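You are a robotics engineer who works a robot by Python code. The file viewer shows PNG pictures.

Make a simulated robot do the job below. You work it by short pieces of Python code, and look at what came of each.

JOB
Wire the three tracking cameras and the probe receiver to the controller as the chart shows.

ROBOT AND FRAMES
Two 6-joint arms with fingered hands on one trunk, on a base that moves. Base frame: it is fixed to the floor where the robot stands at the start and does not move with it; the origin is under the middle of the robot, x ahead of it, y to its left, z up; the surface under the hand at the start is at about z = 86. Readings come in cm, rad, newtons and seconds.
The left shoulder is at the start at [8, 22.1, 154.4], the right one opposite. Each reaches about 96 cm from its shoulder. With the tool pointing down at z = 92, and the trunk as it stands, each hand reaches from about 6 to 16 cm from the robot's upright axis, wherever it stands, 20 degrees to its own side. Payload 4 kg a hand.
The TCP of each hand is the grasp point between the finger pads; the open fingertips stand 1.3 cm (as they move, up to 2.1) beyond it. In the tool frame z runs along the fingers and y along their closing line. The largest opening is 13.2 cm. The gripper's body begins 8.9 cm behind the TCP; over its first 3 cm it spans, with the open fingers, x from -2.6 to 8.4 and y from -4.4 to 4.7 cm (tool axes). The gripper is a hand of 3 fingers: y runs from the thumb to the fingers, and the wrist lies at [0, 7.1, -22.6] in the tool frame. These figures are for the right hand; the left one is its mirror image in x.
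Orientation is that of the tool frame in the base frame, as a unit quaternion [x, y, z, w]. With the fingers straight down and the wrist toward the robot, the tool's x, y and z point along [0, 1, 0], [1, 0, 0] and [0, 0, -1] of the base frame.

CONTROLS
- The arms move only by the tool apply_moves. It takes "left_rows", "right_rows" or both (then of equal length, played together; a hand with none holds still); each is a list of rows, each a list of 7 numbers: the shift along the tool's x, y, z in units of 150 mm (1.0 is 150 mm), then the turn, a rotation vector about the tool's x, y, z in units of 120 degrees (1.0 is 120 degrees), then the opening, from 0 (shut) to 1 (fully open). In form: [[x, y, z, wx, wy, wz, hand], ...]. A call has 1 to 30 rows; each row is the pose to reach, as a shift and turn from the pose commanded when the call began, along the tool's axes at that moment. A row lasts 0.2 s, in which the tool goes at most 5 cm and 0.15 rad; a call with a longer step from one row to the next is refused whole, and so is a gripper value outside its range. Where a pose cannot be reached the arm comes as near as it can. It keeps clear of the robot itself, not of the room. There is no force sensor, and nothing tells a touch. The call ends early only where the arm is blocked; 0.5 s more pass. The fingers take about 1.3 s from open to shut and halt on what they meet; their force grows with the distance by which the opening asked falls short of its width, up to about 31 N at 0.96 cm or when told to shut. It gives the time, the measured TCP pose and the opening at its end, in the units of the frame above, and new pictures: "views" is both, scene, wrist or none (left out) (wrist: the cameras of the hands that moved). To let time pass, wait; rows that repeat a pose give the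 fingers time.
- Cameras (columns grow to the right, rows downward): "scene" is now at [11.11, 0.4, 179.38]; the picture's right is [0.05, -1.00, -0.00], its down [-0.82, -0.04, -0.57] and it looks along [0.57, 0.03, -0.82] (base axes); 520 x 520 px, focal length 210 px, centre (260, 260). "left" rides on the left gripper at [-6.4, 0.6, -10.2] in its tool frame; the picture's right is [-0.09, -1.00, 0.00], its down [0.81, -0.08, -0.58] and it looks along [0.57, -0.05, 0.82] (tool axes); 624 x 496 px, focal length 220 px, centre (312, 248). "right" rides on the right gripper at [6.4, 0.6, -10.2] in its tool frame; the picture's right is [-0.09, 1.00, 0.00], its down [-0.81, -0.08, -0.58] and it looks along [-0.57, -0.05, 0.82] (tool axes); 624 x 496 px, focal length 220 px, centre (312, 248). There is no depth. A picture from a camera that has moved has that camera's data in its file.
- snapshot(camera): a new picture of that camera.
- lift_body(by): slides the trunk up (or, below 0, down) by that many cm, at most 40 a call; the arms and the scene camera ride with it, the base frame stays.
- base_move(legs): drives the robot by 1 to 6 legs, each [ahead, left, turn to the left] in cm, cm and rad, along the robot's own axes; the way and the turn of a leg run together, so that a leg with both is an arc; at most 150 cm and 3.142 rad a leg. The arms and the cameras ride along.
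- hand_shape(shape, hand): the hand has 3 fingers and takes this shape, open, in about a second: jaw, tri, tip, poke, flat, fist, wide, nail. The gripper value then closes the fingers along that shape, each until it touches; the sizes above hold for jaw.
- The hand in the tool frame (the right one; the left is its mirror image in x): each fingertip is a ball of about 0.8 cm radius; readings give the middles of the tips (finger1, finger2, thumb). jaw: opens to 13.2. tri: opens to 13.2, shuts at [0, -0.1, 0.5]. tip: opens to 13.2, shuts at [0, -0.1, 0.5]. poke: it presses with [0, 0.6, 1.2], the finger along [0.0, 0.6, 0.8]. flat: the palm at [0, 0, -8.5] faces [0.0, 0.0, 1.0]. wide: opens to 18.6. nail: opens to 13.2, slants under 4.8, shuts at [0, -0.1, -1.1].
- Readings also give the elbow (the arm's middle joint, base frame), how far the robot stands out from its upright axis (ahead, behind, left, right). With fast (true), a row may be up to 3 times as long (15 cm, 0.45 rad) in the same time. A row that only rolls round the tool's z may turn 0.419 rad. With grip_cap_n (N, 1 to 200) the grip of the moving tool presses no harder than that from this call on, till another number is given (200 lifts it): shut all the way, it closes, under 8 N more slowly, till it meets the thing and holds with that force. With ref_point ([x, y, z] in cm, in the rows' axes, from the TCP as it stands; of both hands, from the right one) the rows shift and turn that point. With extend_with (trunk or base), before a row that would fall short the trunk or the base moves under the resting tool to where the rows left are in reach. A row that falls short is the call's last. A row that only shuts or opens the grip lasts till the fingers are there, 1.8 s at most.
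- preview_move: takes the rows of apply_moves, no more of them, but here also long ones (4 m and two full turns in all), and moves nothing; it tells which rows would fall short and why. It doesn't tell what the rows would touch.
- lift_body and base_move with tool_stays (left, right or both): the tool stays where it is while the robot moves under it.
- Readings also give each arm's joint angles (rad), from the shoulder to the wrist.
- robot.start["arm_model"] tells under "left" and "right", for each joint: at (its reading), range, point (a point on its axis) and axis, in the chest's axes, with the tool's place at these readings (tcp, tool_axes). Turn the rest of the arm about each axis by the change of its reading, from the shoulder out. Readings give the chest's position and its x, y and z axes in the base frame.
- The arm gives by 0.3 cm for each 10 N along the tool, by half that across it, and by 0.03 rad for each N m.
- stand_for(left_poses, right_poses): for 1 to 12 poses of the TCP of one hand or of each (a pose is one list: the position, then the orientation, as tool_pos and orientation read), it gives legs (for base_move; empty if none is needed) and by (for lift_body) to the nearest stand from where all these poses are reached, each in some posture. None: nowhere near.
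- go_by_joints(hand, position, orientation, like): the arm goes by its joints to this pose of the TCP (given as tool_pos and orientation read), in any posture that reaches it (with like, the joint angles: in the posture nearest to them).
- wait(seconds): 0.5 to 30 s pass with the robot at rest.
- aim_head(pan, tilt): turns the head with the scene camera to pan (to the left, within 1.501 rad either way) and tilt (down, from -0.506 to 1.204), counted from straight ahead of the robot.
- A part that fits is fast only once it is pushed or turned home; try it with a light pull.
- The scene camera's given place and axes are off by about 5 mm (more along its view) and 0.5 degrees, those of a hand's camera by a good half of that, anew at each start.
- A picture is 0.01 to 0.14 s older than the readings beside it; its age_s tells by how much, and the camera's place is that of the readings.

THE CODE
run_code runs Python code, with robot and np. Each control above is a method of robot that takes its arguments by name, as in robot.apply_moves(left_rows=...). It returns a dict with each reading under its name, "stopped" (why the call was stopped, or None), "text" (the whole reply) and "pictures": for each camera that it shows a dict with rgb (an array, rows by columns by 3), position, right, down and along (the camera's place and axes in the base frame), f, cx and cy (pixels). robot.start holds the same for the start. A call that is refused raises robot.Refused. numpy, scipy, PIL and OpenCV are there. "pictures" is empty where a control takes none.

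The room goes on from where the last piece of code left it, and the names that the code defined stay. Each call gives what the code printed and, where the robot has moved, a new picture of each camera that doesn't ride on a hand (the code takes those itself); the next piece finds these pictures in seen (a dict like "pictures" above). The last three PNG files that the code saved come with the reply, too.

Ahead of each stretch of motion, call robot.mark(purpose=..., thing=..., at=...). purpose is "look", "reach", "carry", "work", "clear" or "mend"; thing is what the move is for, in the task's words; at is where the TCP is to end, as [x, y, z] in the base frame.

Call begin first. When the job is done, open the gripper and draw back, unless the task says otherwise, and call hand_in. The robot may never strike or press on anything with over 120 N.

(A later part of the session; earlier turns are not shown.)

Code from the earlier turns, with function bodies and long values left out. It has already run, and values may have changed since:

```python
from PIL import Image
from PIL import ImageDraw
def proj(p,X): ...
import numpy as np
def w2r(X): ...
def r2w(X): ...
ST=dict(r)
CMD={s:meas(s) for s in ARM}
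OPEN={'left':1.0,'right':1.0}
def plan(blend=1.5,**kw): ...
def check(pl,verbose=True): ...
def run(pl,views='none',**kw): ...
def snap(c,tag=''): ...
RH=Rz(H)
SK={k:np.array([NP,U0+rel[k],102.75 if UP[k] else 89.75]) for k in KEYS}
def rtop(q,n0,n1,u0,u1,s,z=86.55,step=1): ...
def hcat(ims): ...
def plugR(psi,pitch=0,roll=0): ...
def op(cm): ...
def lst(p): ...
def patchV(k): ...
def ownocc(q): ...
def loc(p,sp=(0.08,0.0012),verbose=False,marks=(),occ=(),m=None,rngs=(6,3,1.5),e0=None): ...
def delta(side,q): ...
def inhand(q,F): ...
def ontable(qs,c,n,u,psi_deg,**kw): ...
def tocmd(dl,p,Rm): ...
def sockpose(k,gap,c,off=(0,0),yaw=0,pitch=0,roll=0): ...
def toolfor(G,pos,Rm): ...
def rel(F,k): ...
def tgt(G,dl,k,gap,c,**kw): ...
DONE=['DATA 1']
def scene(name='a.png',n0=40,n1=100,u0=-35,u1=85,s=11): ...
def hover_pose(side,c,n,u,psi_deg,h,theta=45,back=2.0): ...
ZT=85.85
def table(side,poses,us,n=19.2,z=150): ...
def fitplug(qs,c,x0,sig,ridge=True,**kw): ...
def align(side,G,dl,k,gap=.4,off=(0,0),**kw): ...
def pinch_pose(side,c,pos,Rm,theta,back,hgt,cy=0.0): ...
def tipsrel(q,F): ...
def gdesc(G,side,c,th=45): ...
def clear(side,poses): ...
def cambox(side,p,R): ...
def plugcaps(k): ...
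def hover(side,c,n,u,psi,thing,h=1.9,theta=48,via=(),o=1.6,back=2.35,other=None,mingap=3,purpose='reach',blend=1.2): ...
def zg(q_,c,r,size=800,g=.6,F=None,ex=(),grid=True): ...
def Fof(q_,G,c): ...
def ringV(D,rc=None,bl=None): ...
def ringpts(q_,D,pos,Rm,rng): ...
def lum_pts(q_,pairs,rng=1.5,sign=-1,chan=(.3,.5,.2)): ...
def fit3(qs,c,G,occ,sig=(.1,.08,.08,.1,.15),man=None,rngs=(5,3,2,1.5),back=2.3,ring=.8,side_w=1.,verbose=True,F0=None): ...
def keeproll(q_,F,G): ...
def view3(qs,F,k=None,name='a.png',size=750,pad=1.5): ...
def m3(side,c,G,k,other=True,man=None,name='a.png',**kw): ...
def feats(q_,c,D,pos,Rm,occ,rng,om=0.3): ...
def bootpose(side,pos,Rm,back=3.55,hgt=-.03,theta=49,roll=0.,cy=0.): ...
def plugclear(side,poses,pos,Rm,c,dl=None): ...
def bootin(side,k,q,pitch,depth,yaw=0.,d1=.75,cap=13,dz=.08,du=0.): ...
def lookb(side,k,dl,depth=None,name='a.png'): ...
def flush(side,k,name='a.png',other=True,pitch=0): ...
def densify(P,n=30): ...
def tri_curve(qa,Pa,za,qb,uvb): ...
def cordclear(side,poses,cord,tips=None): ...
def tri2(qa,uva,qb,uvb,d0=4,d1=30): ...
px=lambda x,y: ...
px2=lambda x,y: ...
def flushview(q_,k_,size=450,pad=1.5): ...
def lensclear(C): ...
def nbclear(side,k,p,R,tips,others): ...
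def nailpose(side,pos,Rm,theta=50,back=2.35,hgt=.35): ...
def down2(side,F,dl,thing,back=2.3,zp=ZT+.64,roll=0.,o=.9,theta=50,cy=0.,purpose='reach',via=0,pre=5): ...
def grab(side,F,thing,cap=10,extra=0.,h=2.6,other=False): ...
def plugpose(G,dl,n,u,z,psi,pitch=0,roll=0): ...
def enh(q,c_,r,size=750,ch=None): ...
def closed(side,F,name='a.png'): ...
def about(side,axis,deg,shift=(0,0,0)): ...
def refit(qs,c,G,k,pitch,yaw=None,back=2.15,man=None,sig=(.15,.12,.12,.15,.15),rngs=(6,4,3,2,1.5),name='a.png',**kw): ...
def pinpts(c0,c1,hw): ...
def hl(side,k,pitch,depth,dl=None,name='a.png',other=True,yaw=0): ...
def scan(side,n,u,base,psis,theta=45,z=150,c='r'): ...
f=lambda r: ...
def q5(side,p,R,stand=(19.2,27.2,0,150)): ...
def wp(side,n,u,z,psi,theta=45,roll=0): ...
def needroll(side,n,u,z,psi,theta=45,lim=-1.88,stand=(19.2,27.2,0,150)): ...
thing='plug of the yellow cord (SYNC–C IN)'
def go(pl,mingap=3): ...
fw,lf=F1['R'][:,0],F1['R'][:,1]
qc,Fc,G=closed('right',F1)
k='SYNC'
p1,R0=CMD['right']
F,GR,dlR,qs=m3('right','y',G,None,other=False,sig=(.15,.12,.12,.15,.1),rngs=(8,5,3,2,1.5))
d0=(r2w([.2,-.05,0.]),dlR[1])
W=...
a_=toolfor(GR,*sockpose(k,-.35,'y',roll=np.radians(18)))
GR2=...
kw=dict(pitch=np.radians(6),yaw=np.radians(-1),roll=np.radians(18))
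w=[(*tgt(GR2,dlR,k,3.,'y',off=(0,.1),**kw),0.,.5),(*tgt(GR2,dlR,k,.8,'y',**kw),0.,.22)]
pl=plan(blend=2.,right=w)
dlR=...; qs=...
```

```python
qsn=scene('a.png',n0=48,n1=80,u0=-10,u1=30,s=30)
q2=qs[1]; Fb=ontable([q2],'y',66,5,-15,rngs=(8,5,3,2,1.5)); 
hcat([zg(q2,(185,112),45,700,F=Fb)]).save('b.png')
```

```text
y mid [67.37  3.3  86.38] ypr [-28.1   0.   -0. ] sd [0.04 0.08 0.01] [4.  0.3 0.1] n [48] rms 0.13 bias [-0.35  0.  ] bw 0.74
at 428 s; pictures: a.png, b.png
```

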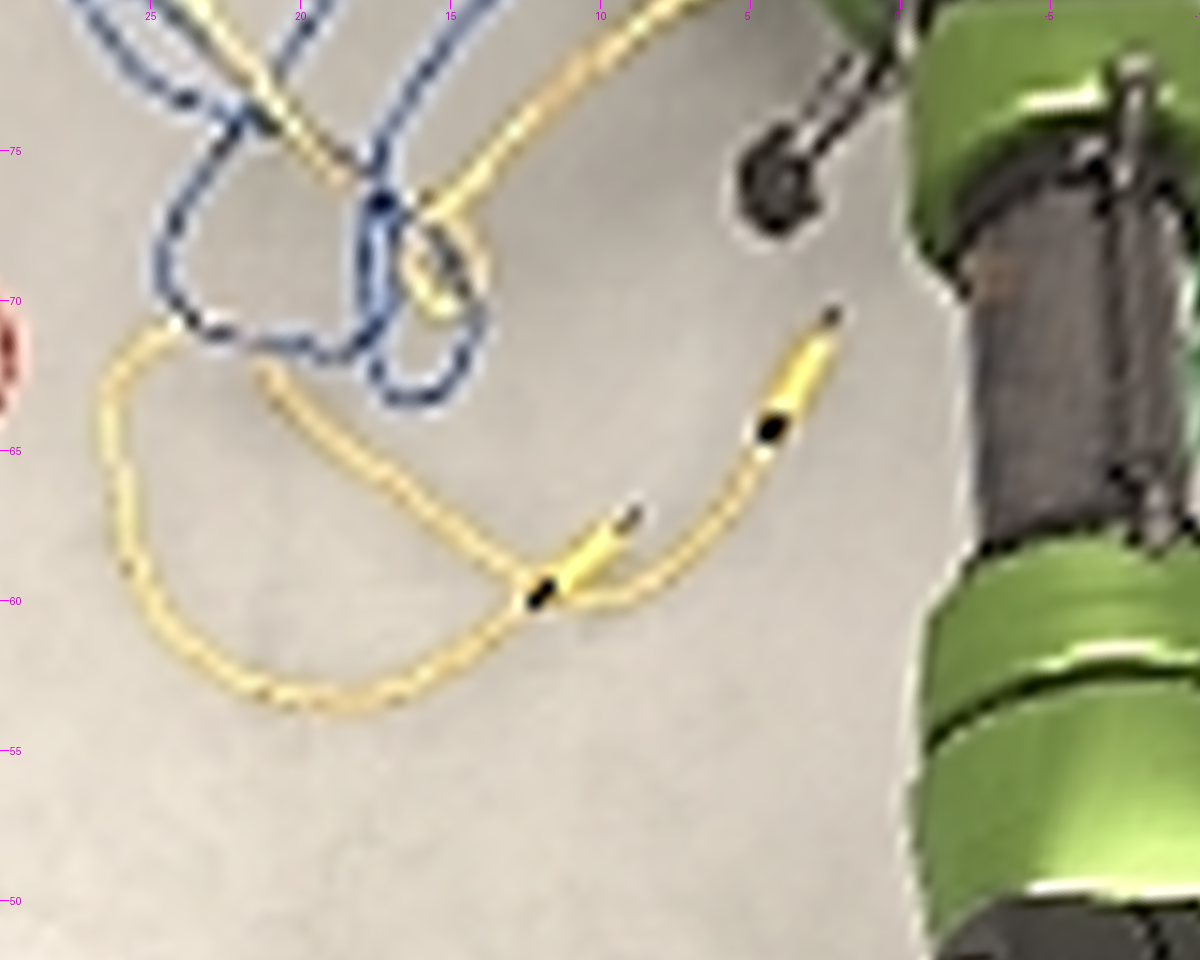

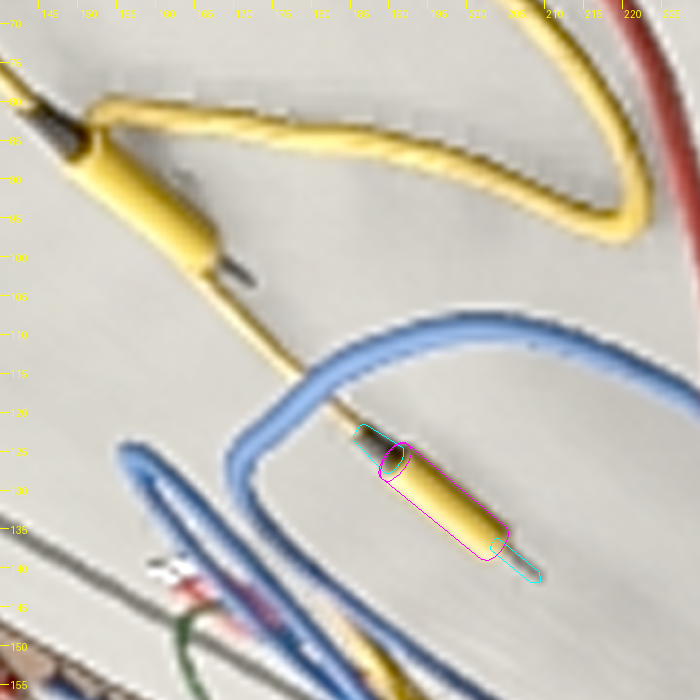

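```python
p0,R0=CMD['right']; hp=hover_pose('right','y',61.5,10.4,-44,2.2,theta=45,back=2.3)
table('right',[hp,hover_pose('right','y',61.5,10.4,-44,0,theta=45,back=2.3)],[27.2],z=157.3)
via=[(p0+r2w([-5,0,.2]),R0,op(.8),.6),(p0+r2w([-17,1,1.2]),R0,op(1.6),.9)]
F,dlR,q=hover('right','y',61.5,10.4,-44,thing,h=2.2,theta=45,back=2.3,via=via,blend=2.,purpose='mend')
```

```text
right 19.2 27.2 157.3 ['0.14[-0.5 -1.9 0.6|1.3]', '0.20[-0.4 -1.8 0.6|1.2]']
('max n', [83.7, 76.2, 67.4, 66.5, 65.7, 65.0], 'min z', [2.58, 2.73, 3.32, 3.53, 3.49, 3.07])
right rows 18 min margin [1.29 0.84 0.87 2.32 0.13 1.99] max step 0.21 end q [-0.58 -0.02  0.    1.31 -0.46 -1.86  0.55]
arm gap 19.1
right t 431.9 rig [61.41 10.35 88.69] err [0.1  0.21 0.06] rot [ 0.2  -0.08 -0.27] open 1.49
loc right 312 3 pts 151 e [ 0.14  0.02 -0.05] [-0.07  0.02  0.07] sd [0.045 0.046 0.051] bias -0.05 rms 0.22
true-cmd [ 0.17  0.11 -0.04]
y mid [61.19 10.69 86.37] ypr [-44.2  -0.2   0. ] sd [0.02 0.03 0.01] [0.4 0.3 0.1] n [96] rms 0.53 bias [-0.1   0.08] bw 0.75
[[-1.56, 1.92, 2.43], [-0.11, 0.73, 4.05], [-2.09, -1.56, 2.24]]
at 432 s; pictures: scene, a.png
```

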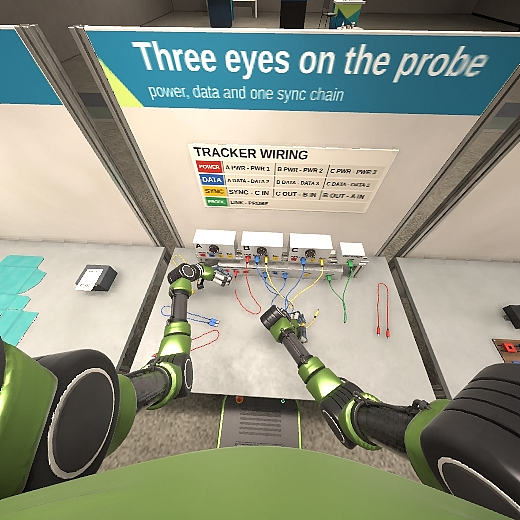

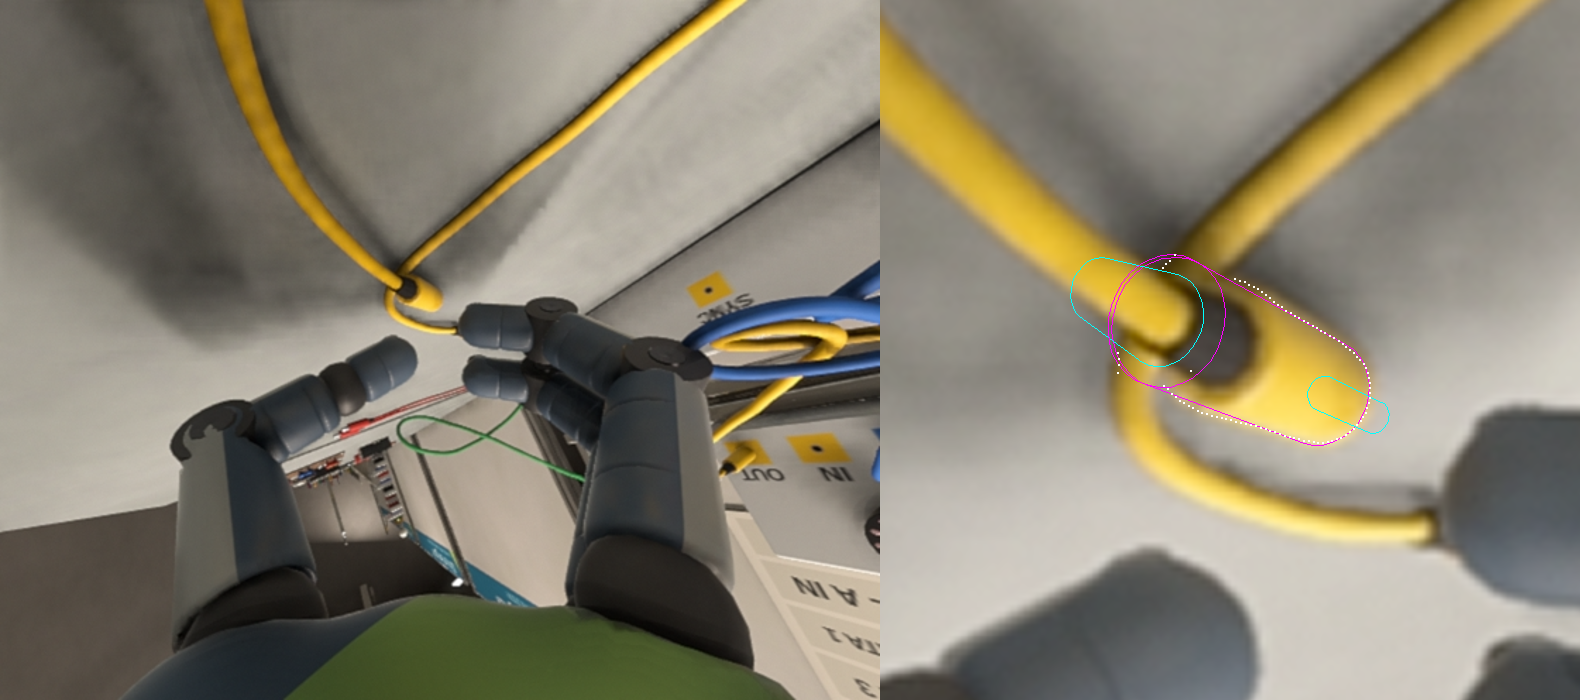

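```python
q2=loc(snap('left'),sp=(.15,.002),occ=ownocc(q)); occ=[ownocc(q),ownocc(q)+ownocc(q2)]
F=fitplug([q,q2],'y',[61.5,10.4,ZT+.68,np.radians(-48),np.radians(-6),0],[.5,.5,.1,.2,.06,.001],occ=occ,sb=.2,rngs=(8,5,3,2,1.5))
view3([q,q2],F,size=500,pad=2.2)
im=rtop(q,55,67,4,16,70,z=ZT+.2,step=1); d=ImageDraw.Draw(im); T=lambda X:((16-w2r(X)[1])*70,(67-w2r(X)[0])*70)
for b,l in ((0,-.525),(0,.525),(2.88,.525),(2.88,-.525)): x,y=T(F['pos']-F['R'][:,0]*b+F['R'][:,1]*l); d.ellipse((x-3,y-3,x+3,y+3),fill=(255,0,255))
for b,l in ((2.2,1.3),(2.3,-1.35)): x,y=T(F['pos']-F['R'][:,0]*b+F['R'][:,1]*l); d.ellipse((x-56,y-56,x+56,y+56),outline=(0,255,0))
im.save('b.png')
```

```text
y mid [61.22 10.97 86.67] ypr [-51.2  -9.2  -0. ] sd [0.02 0.04 0.02] [0.2 0.3 0.1] n [113, 53] rms 0.27 bias [-0.23 -0.23] bw 0.7
at 432 s; pictures: a.png, b.png
```

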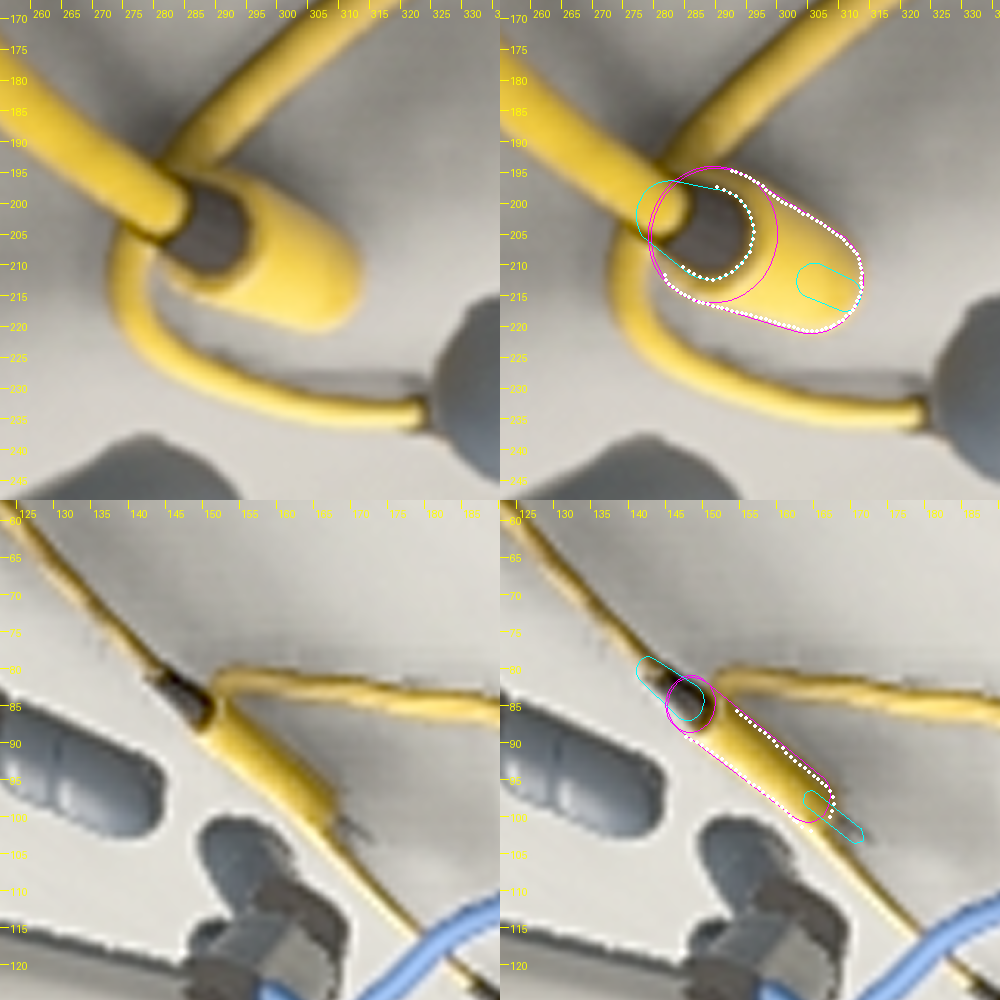

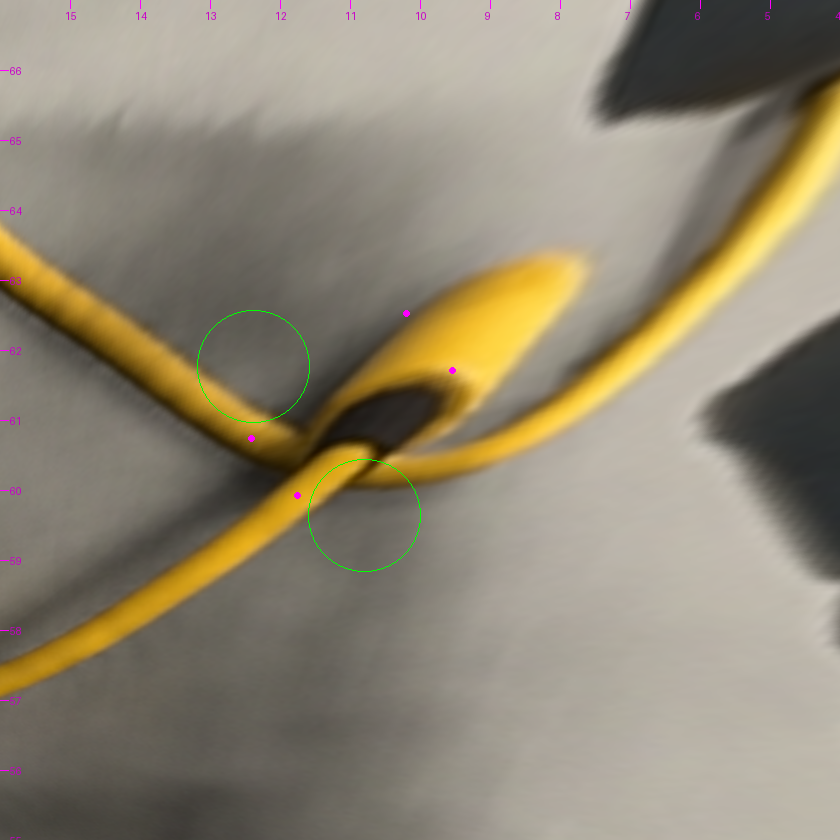

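```python
dlR=delta('right',q); pin=F['pos']-F['R'][:,0]*2.35; print(w2r(pin).round(2)); pin[2]=ZT+.9
gp,gR=tocmd(dlR,*pinch_pose('right','y',pin,plugR(F['x'][3]+np.radians(7),0,np.radians(2)),44,0,0,.03))
robot.mark(purpose='mend',thing=thing,at=lst(gp)); pl=plan(blend=.8,right=[(gp+[0,0,1.1],gR,op(1.3),.3),(gp,gR,op(1.15),.2)])
if check(pl):
    run(pl); q=loc(snap('right'),sp=(.15,.002)); q2=loc(snap('left'),sp=(.15,.002),occ=ownocc(q)); occ=[ownocc(q),ownocc(q)+ownocc(q2)]
    F1=fitplug([q,q2],'y',F['x'],[.2,.2,.1,.1,.05,.001],occ=occ,sb=.2,rngs=(6,3,2,1.5)); view3([q,q2],F1,size=600,pad=2.2)
    print(ST['right_fingertips'],tipsrel(q,F1).round(2).tolist(),w2r(delta('right',q)[0]).round(2))
```

```text
[60.66 11.67 86.81]
right rows 4 min margin [1.28 1.13 1.22 2.41 0.16 2.42] max step 0.03 end q [-0.58 -0.01  0.    1.25 -0.43 -1.79  0.58]
right t 433.1 rig [61.09 10.79 86.71] err [0.2  0.1  0.13] rot [ 0.03 -0.19 -0.24] open 1.1
y mid [61.22 10.98 86.58] ypr [-51.1  -8.7   0. ] sd [0.06 0.12 0.04] [0.5 0.3 0.1] n [66, 0] rms 0.23 bias [-0.1  -0.12] bw 0.71
[[1.23, 1.4, -1.1], [-1.16, 1.4, -1.12], [0.0, -1.52, -1.06]] [[-2.44, 1.54, 0.26], [-1.1, 0.51, 1.95], [-2.27, -1.65, -0.09]] [0.17 0.1  0.08]
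at 433 s; pictures: scene, a.png
```

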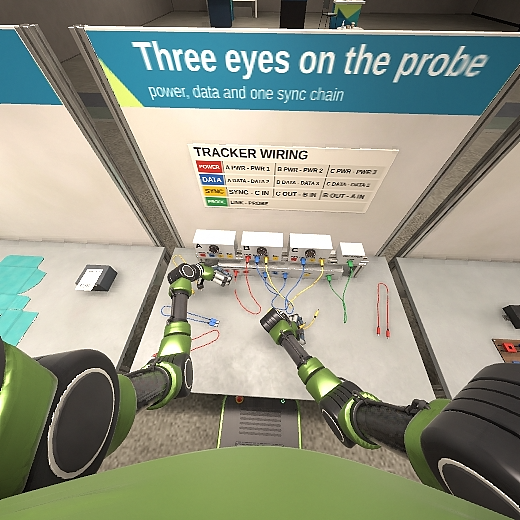

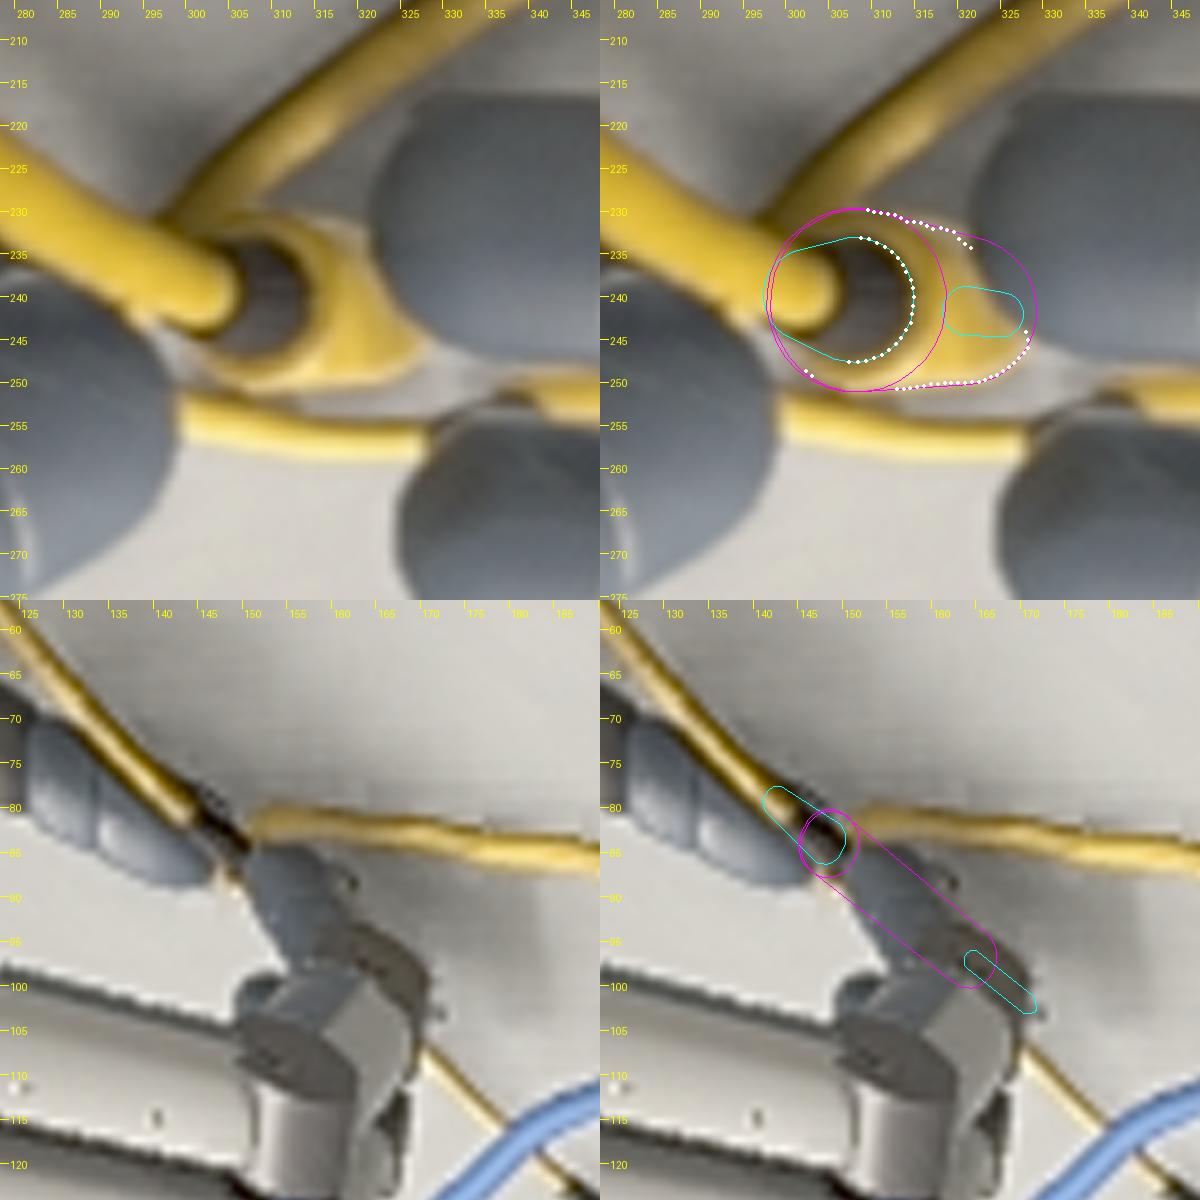

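```python
p0,R0=CMD['right']; p1=p0+[0,0,-.08]
run({'right':[(p1,R0,OPEN['right']),(p1,R0,0.)]},grip_cap_n=6)
qc=loc(snap('right'),sp=(.15,.002)); Fc=fitplug([qc],'y',F1['x'],[.12,.12,.08,.1,.06,.001],occ=[ownocc(qc)],sb=.1,rngs=(6,3,2,1.5),ridge=False); G=inhand(qc,Fc)
print(ST['right_fingertips'],tipsrel(qc,Fc).round(2).tolist(),*gdesc(G,'right','y')[1:]); view3([qc],Fc,name='b.png',size=500)
tr=tipsrel(qc,Fc)
if (tr[0,2]+tr[2,2])/2<.4:
    robot.mark(purpose='carry',thing=thing+' to SYNC',at=lst(r2w(SK[k]+[-4,0,0])))
    run({'right':[(p1+[0,0,z],R0,0.) for z in (.1,.35,.8,1.5,2.3,3.)]},grip_cap_n=8)
    F,GR,dlR,qs=m3('right','y',G,None,other=True,sig=(.15,.12,.12,.15,.1),rngs=(8,5,3,2,1.5))
```

```text
right t 434.4 rig [60.95 10.82 86.48] err [ 0.06  0.13 -0.02] rot [ 0.03 -0.19 -0.24] open 0.31
y mid [61.25 10.98 86.65] ypr [-50.7  -7.8   0. ] sd [0.04 0.08 0.03] [0.7 0.3 0.1] n [45] rms 0.13 bias [-0.1   0.03] bw 0.72
[[1.2, 1.13, -1.14], [-1.07, 0.37, -1.16], [0.03, -1.25, -1.19]] [[-2.49, 1.19, 0.04], [-1.37, -0.48, 1.33], [-2.33, -1.5, -0.1]] [ 2.35 -0.15 -0.24] yaw,pitch,roll [-6.7 -6.6 -1.6]
right t 436.3 rig [60.94 10.85 89.48] err [ 0.05  0.16 -0.02] rot [ 0.03 -0.19 -0.24] open 0.12
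pivot shift [0.05 0.   0.04] yaw,pitch [-61.   -7.3] tip sd [0.037 0.078 0.027] n [40, 0] rms 0.19
front face from pinch [ 2.3  -0.51 -0.18] yaw,pitch,roll [-17.   -5.9  -2.8] tips rel [[-2.73, 0.92, -0.06], [-1.29, -0.46, 1.36], [-2.13, -1.25, 0.11]]
true-cmd [ 0.1   0.06 -0.03] tips [[1.18, 0.95, -1.16], [-1.17, 0.27, -1.21], [0.0, -0.92, -1.31]]
at 436 s; pictures: scene, b.png, a.png
```

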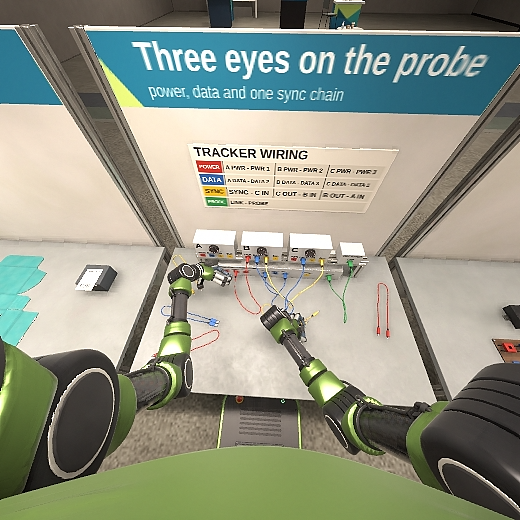

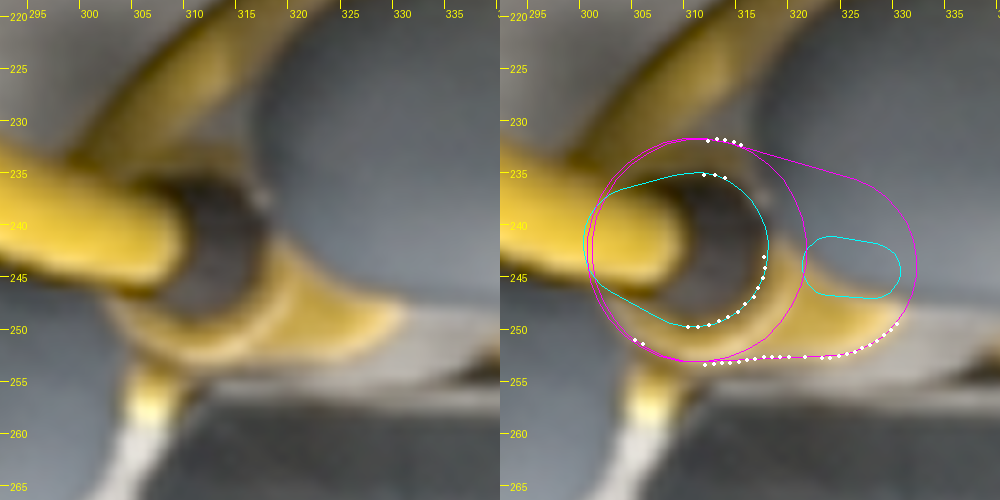

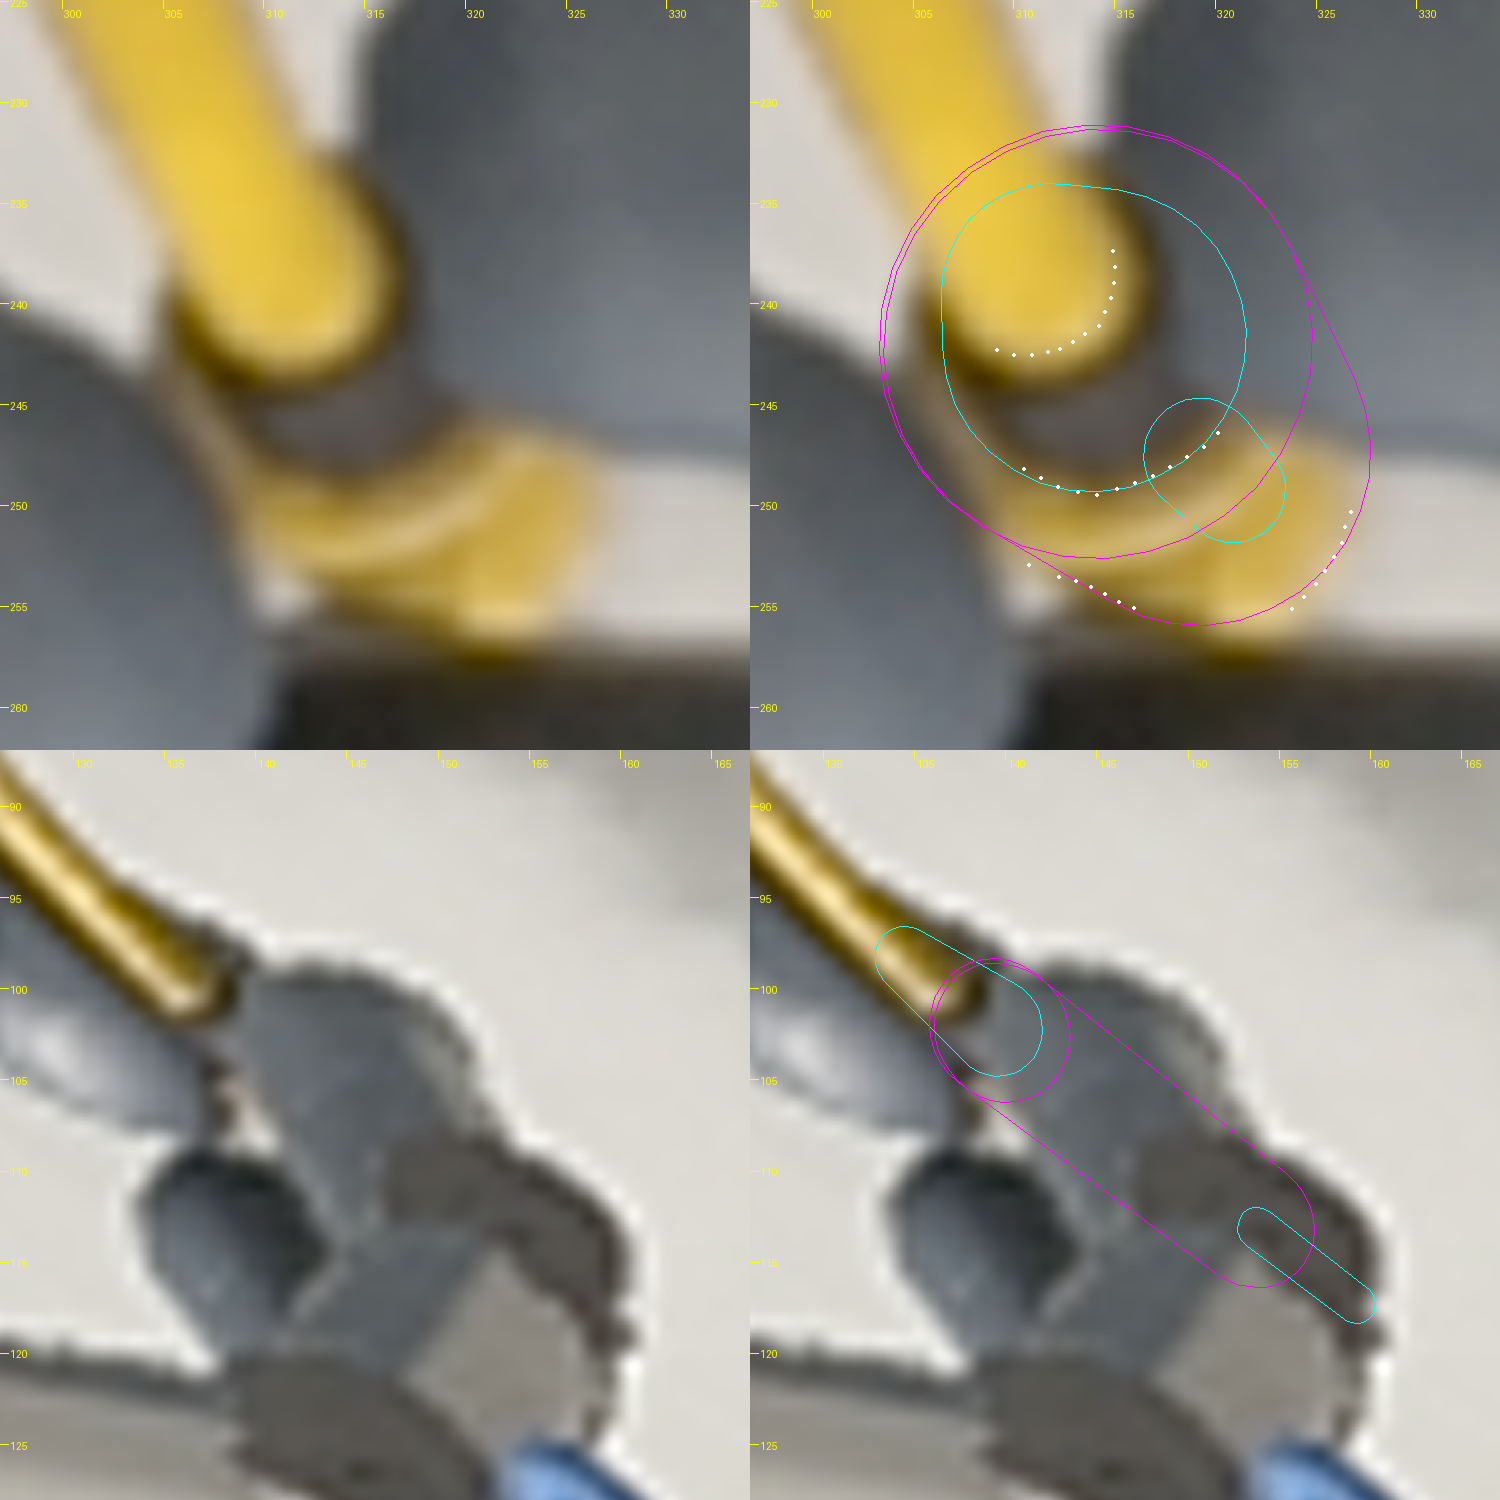

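```python
kw=dict(pitch=np.radians(1),yaw=np.radians(-1),roll=np.radians(14))
w=[(*plugpose(GR,dlR,65,8,90,-25,-2,6),0.,.6),(*plugpose(GR,dlR,72,7.2,90,-3,0,14),0.,.6),(*tgt(GR,dlR,k,3.,'y',off=(0,.1),**kw),0.,.5),(*tgt(GR,dlR,k,.8,'y',**kw),0.,.22)]
pl=plan(blend=2.,right=w); print(clear('right',pl['right'][::3])); robot.mark(purpose='carry',thing=thing+' to SYNC',at=lst(w[-1][0]))
if go(pl):
    F,GR2,dlR,qs=m3('right','y',GR,k,sig=(.15,.1,.1,.12,.15),rngs=(8,5,3,2,1.5))
```

```text
('max n', [63.8, 64.3, 64.8, 66.1, 69.7, 74.6, 80.6, 83.7], 'min z', [2.92, 3.08, 3.19, 3.2, 2.92, 2.62, 2.46, 2.35])
right rows 23 min margin [1.28 0.84 0.97 2.16 0.14 2.29] max step 0.15 end q [ 0.    0.1   0.    1.15 -0.43 -0.7  -0.7 ]
arm gap 20.0
right t 441.4 rig [82.88  7.12 89.65] err [0.11 0.09 0.11] rot [ 0.24 -0.16 -0.29] open 0.08
pivot shift [ 0.39  0.   -0.01] yaw,pitch [-1.2  3.4] tip sd [0.055 0.125 0.052] n [29, 26] rms 0.17
tip-socket [-0.41 -0.09  0.21] ypr [-1.2  3.4  0. ] | if unmoved in hand [-0.79 -0.09  0.05]
front face from pinch [ 2.68 -0.59 -0.13] yaw,pitch,roll [-16.3  -3.3  -2.7] tips rel [[-3.11, 0.89, 0.24], [-1.66, -0.92, 1.07], [-2.53, -1.24, -0.2]]
true-cmd [ 0.11 -0.02  0.04] tips [[1.18, 0.95, -1.16], [-1.14, 0.12, -1.22], [0.0, -0.92, -1.31]]
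at 441 s; pictures: scene, a.png
```

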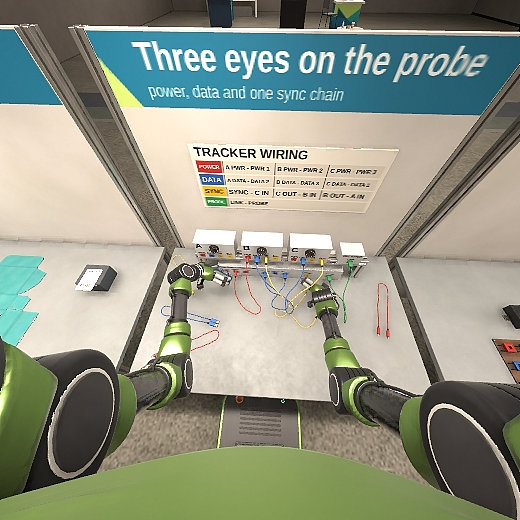

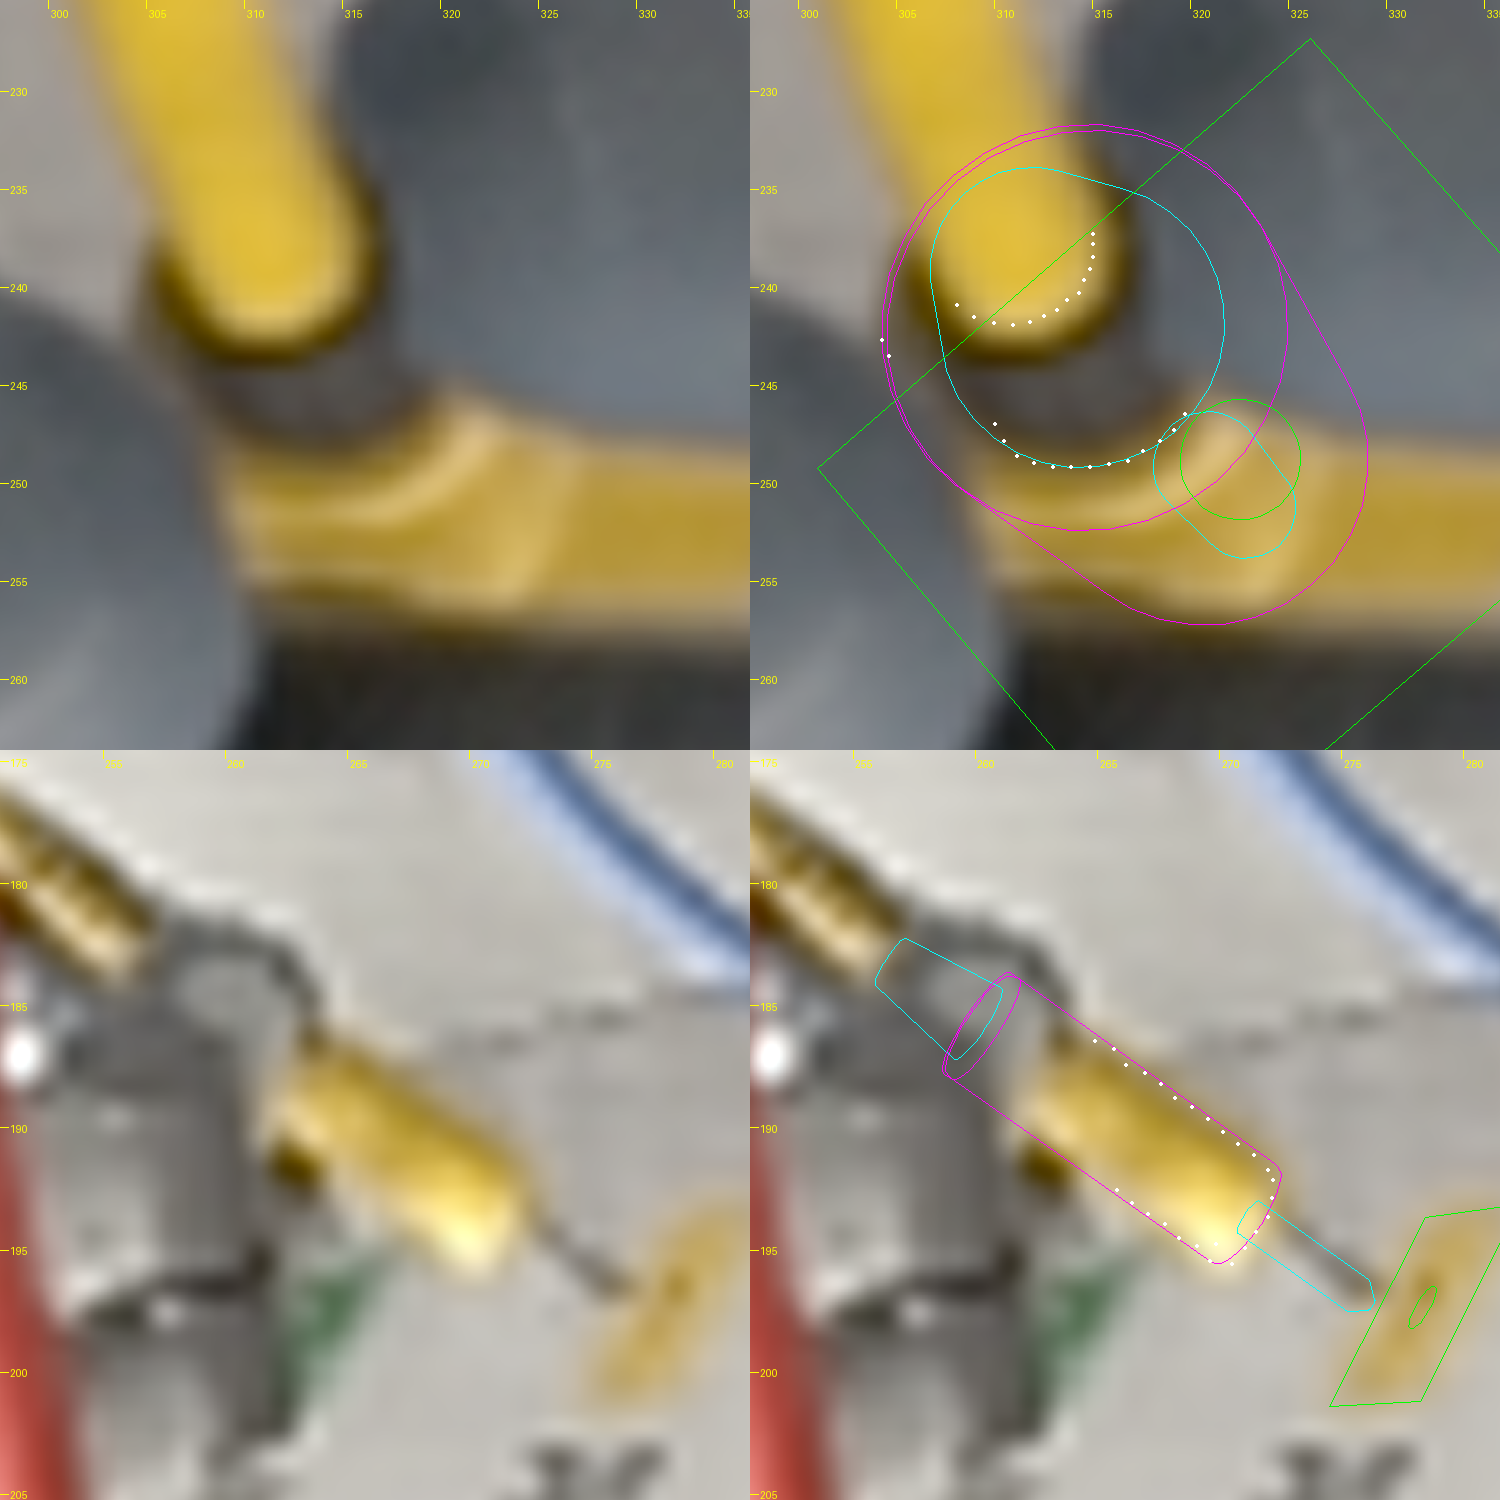

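```python
def px(q_,x0,x1,y0,y1,w=(.3,.59,.11)):
    g=q_['rgb'].astype(float)@w; print('    ',' '.join('%5.1f'%(x+.5) for x in range(x0,x1)))
    for y in range(y0,y1): print('%5.1f'%(y+.5),' '.join('%5d'%v for v in g[y,x0:x1]))
px(qs[0],320,331,246,258); px(qs[1],271,283,192,203); px(qs[1],273,285,191,204,w=(1,0,-1))
print(proj(qs[1],np.array([r2w(SK[k])])).round(2),proj(qs[1],patchV(k)).round(1))
```

```text
320.5 321.5 322.5 323.5 324.5 325.5 326.5 327.5 328.5 329.5 330.5
246.5    89   110   105    83    76    73    70    70    69    70    70
247.5   112   146   140   118   107   103    94    80    77    76    76
248.5   139   159   138   117   116   122   122   110   102   103   102
249.5   154   144   128   121   122   129   130   113   108   110   112
250.5   140   125   125   126   128   132   125   112   109   112   113
251.5   118   119   126   132   133   133   119   109   108   106   109
252.5   112   120   129   139   140   134   118   109   106   106   106
253.5   112   119   131   144   146   130   113   108   107   108   108
254.5   115   122   133   149   142   119   109   109   107   108   110
255.5   115   122   132   139   119   104   106   109   109   108   110
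256.5    72    77    86    88    80    79    86    89    91    90    92
257.5    30    33    38    42    48    53    57    59    59    59    60
     271.5 272.5 273.5 274.5 275.5 276.5 277.5 278.5 279.5 280.5 281.5 282.5
192.5   142   122   133   130   133   143   142   138   142   142   139   146
193.5   186   110   122   130   129   142   145   144   134   130   132   147
194.5   181   127    87   128   133   145   141   131   129   135   138   149
195.5   154   160   134    86    95   139   141   127   134   136   149   150
196.5   153   162   164   126    76    94   128    97   138   147   158   160
197.5   157   162   148   152   140   143   124   124   143   150   154   155
198.5   160   161   158   151   147   140   121   138   148   156   156   160
199.5   163   163   159   151   139   132   137   143   158   160   162   165
200.5   158   155   157   150   131   128   142   143   153   156   161   166
201.5   156   152   156   149   144   147   152   152   153   159   162   168
202.5   159   156   159   162   159   157   157   157   157   160   164   166
     273.5 274.5 275.5 276.5 277.5 278.5 279.5 280.5 281.5 282.5 283.5 284.5
191.5    26    13    10    11    11    14    16    16    17    13     3   -18
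192.5    33    15    11    13    17    26    35    38    33    22    13     3
193.5    31    15    12    17    31    51    69    72    56    33    18    13
194.5    22    13    14    26    51    82   101    94    65    34    17    13
195.5    16    13    18    39    71   101   111    91    55    26    15    11
196.5    13    15    27    54    85   104   102    75    39    18    12    11
197.5    13    20    40    72    97   103    87    56    27    14    12    11
198.5    15    29    58    92   109   101    72    39    19    13    12    12
199.5    20    41    74   103   110    89    55    27    15    12    12    12
200.5    23    45    73    91    86    64    37    19    13    12    12    12
201.5    21    37    51    56    49    35    21    14    12    12    12    12
202.5    15    20    26    25    21    17    14    12    11    12    13    12
203.5    11    11    11    12    12    13    13    13    12    13    12    12
[[278.31 197.35]] [[278.2 201.2]
 [274.5 201.4]
 [278.4 193.7]
 [282.3 193.1]]
at 441 s; pictures: none, as the robot has not moved
```

```python
def shiftq(q_,dx,dy): q_=dict(q_); q_['cx']+=dx; q_['cy']+=dy; return q_
qq=[qs[0],shiftq(qs[1],-.2,-.4)]
man=[(0,'body',[(327.4,248.5),(327.2,249.5),(326.9,250.5),(326.3,252.5),(325.9,253.5),(325.2,254.5),(324.5,255.5)],.3),(1,'nose',pinpts((273.4,194.75),(275.7,196.5),.75),.4)]
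F,GR2=refit(qq,'y',GR2,k,3,man=man,back=2.7,sig=(.2,.1,.1,.15,.15),rngs=(3,2,1.5))
```

```text
pivot shift [ 0.08 -0.02 -0.02] yaw,pitch [-3.4  2.6] tip sd [0.049 0.028 0.017] n [37, 34] rms 0.24
tip-socket [-0.33 -0.27  0.14] ypr [-3.4  2.6  0. ]
front face from pinch [ 2.72 -0.75 -0.16] yaw,pitch,roll [-18.7  -3.5  -2.8] tips rel [[-3.23, 0.89, 0.25], [-1.72, -0.87, 1.11], [-2.56, -1.22, -0.19]]
at 441 s; pictures: a.png
```

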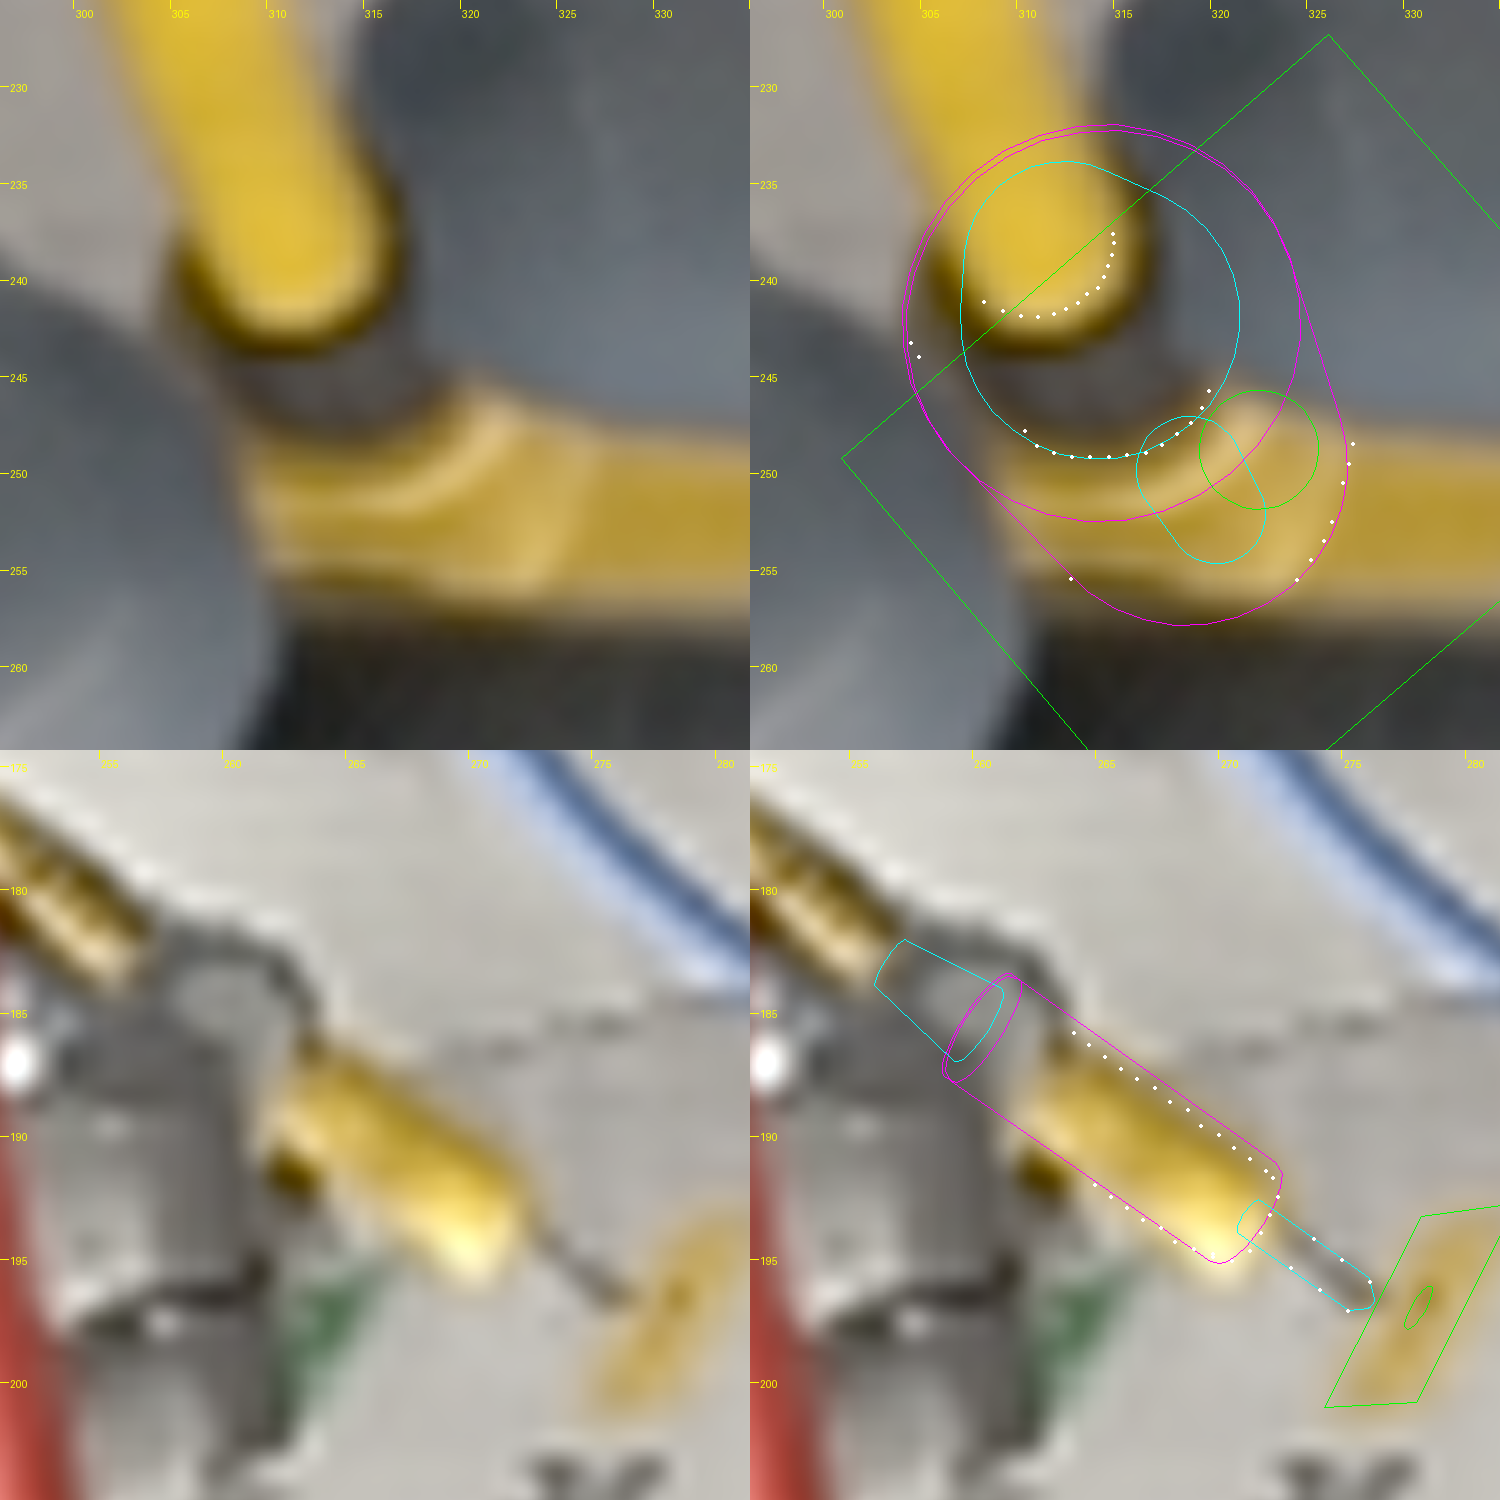

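```python
kw=dict(pitch=np.radians(1),yaw=np.radians(-.5),roll=np.radians(14))
align('right',GR2,dlR,k,gap=.17,off=(0,-.02),**kw)
def kin(side,G,k,c,shift=(0,0),name='a.png'):
    o='left' if side=='right' else 'right'; q=loc(snap(side),sp=(.15,.002)); q2=shiftq(loc(snap(o),sp=(.15,.002),occ=ownocc(q)),*shift); qs=[q,q2]; dl=delta(side,q)
    F=Fof(q,G,c); F['E']=[np.zeros((0,2))]*2; print(*rel(F,k),'true-cmd',w2r(dl[0]).round(2),ST[side+'_fingertips']); view3(qs,F,k,name); return F,dl,qs
F,dlR,qs=kin('right',GR2,k,'y',(-.2,-.4))
```

```text
right t 442.4 rig [83.02  7.33 89.57] err [0.1 0.2 0.1] rot [ 0.43 -0.14 -0.34] open 0.08
tip-socket [-0.18  0.09  0.04] ypr [-0.6  0.8 14.1] true-cmd [0.11 0.08 0.1 ] [[1.18, 0.95, -1.16], [-1.14, 0.12, -1.22], [0.0, -0.92, -1.31]]
at 442 s; pictures: scene, a.png
```

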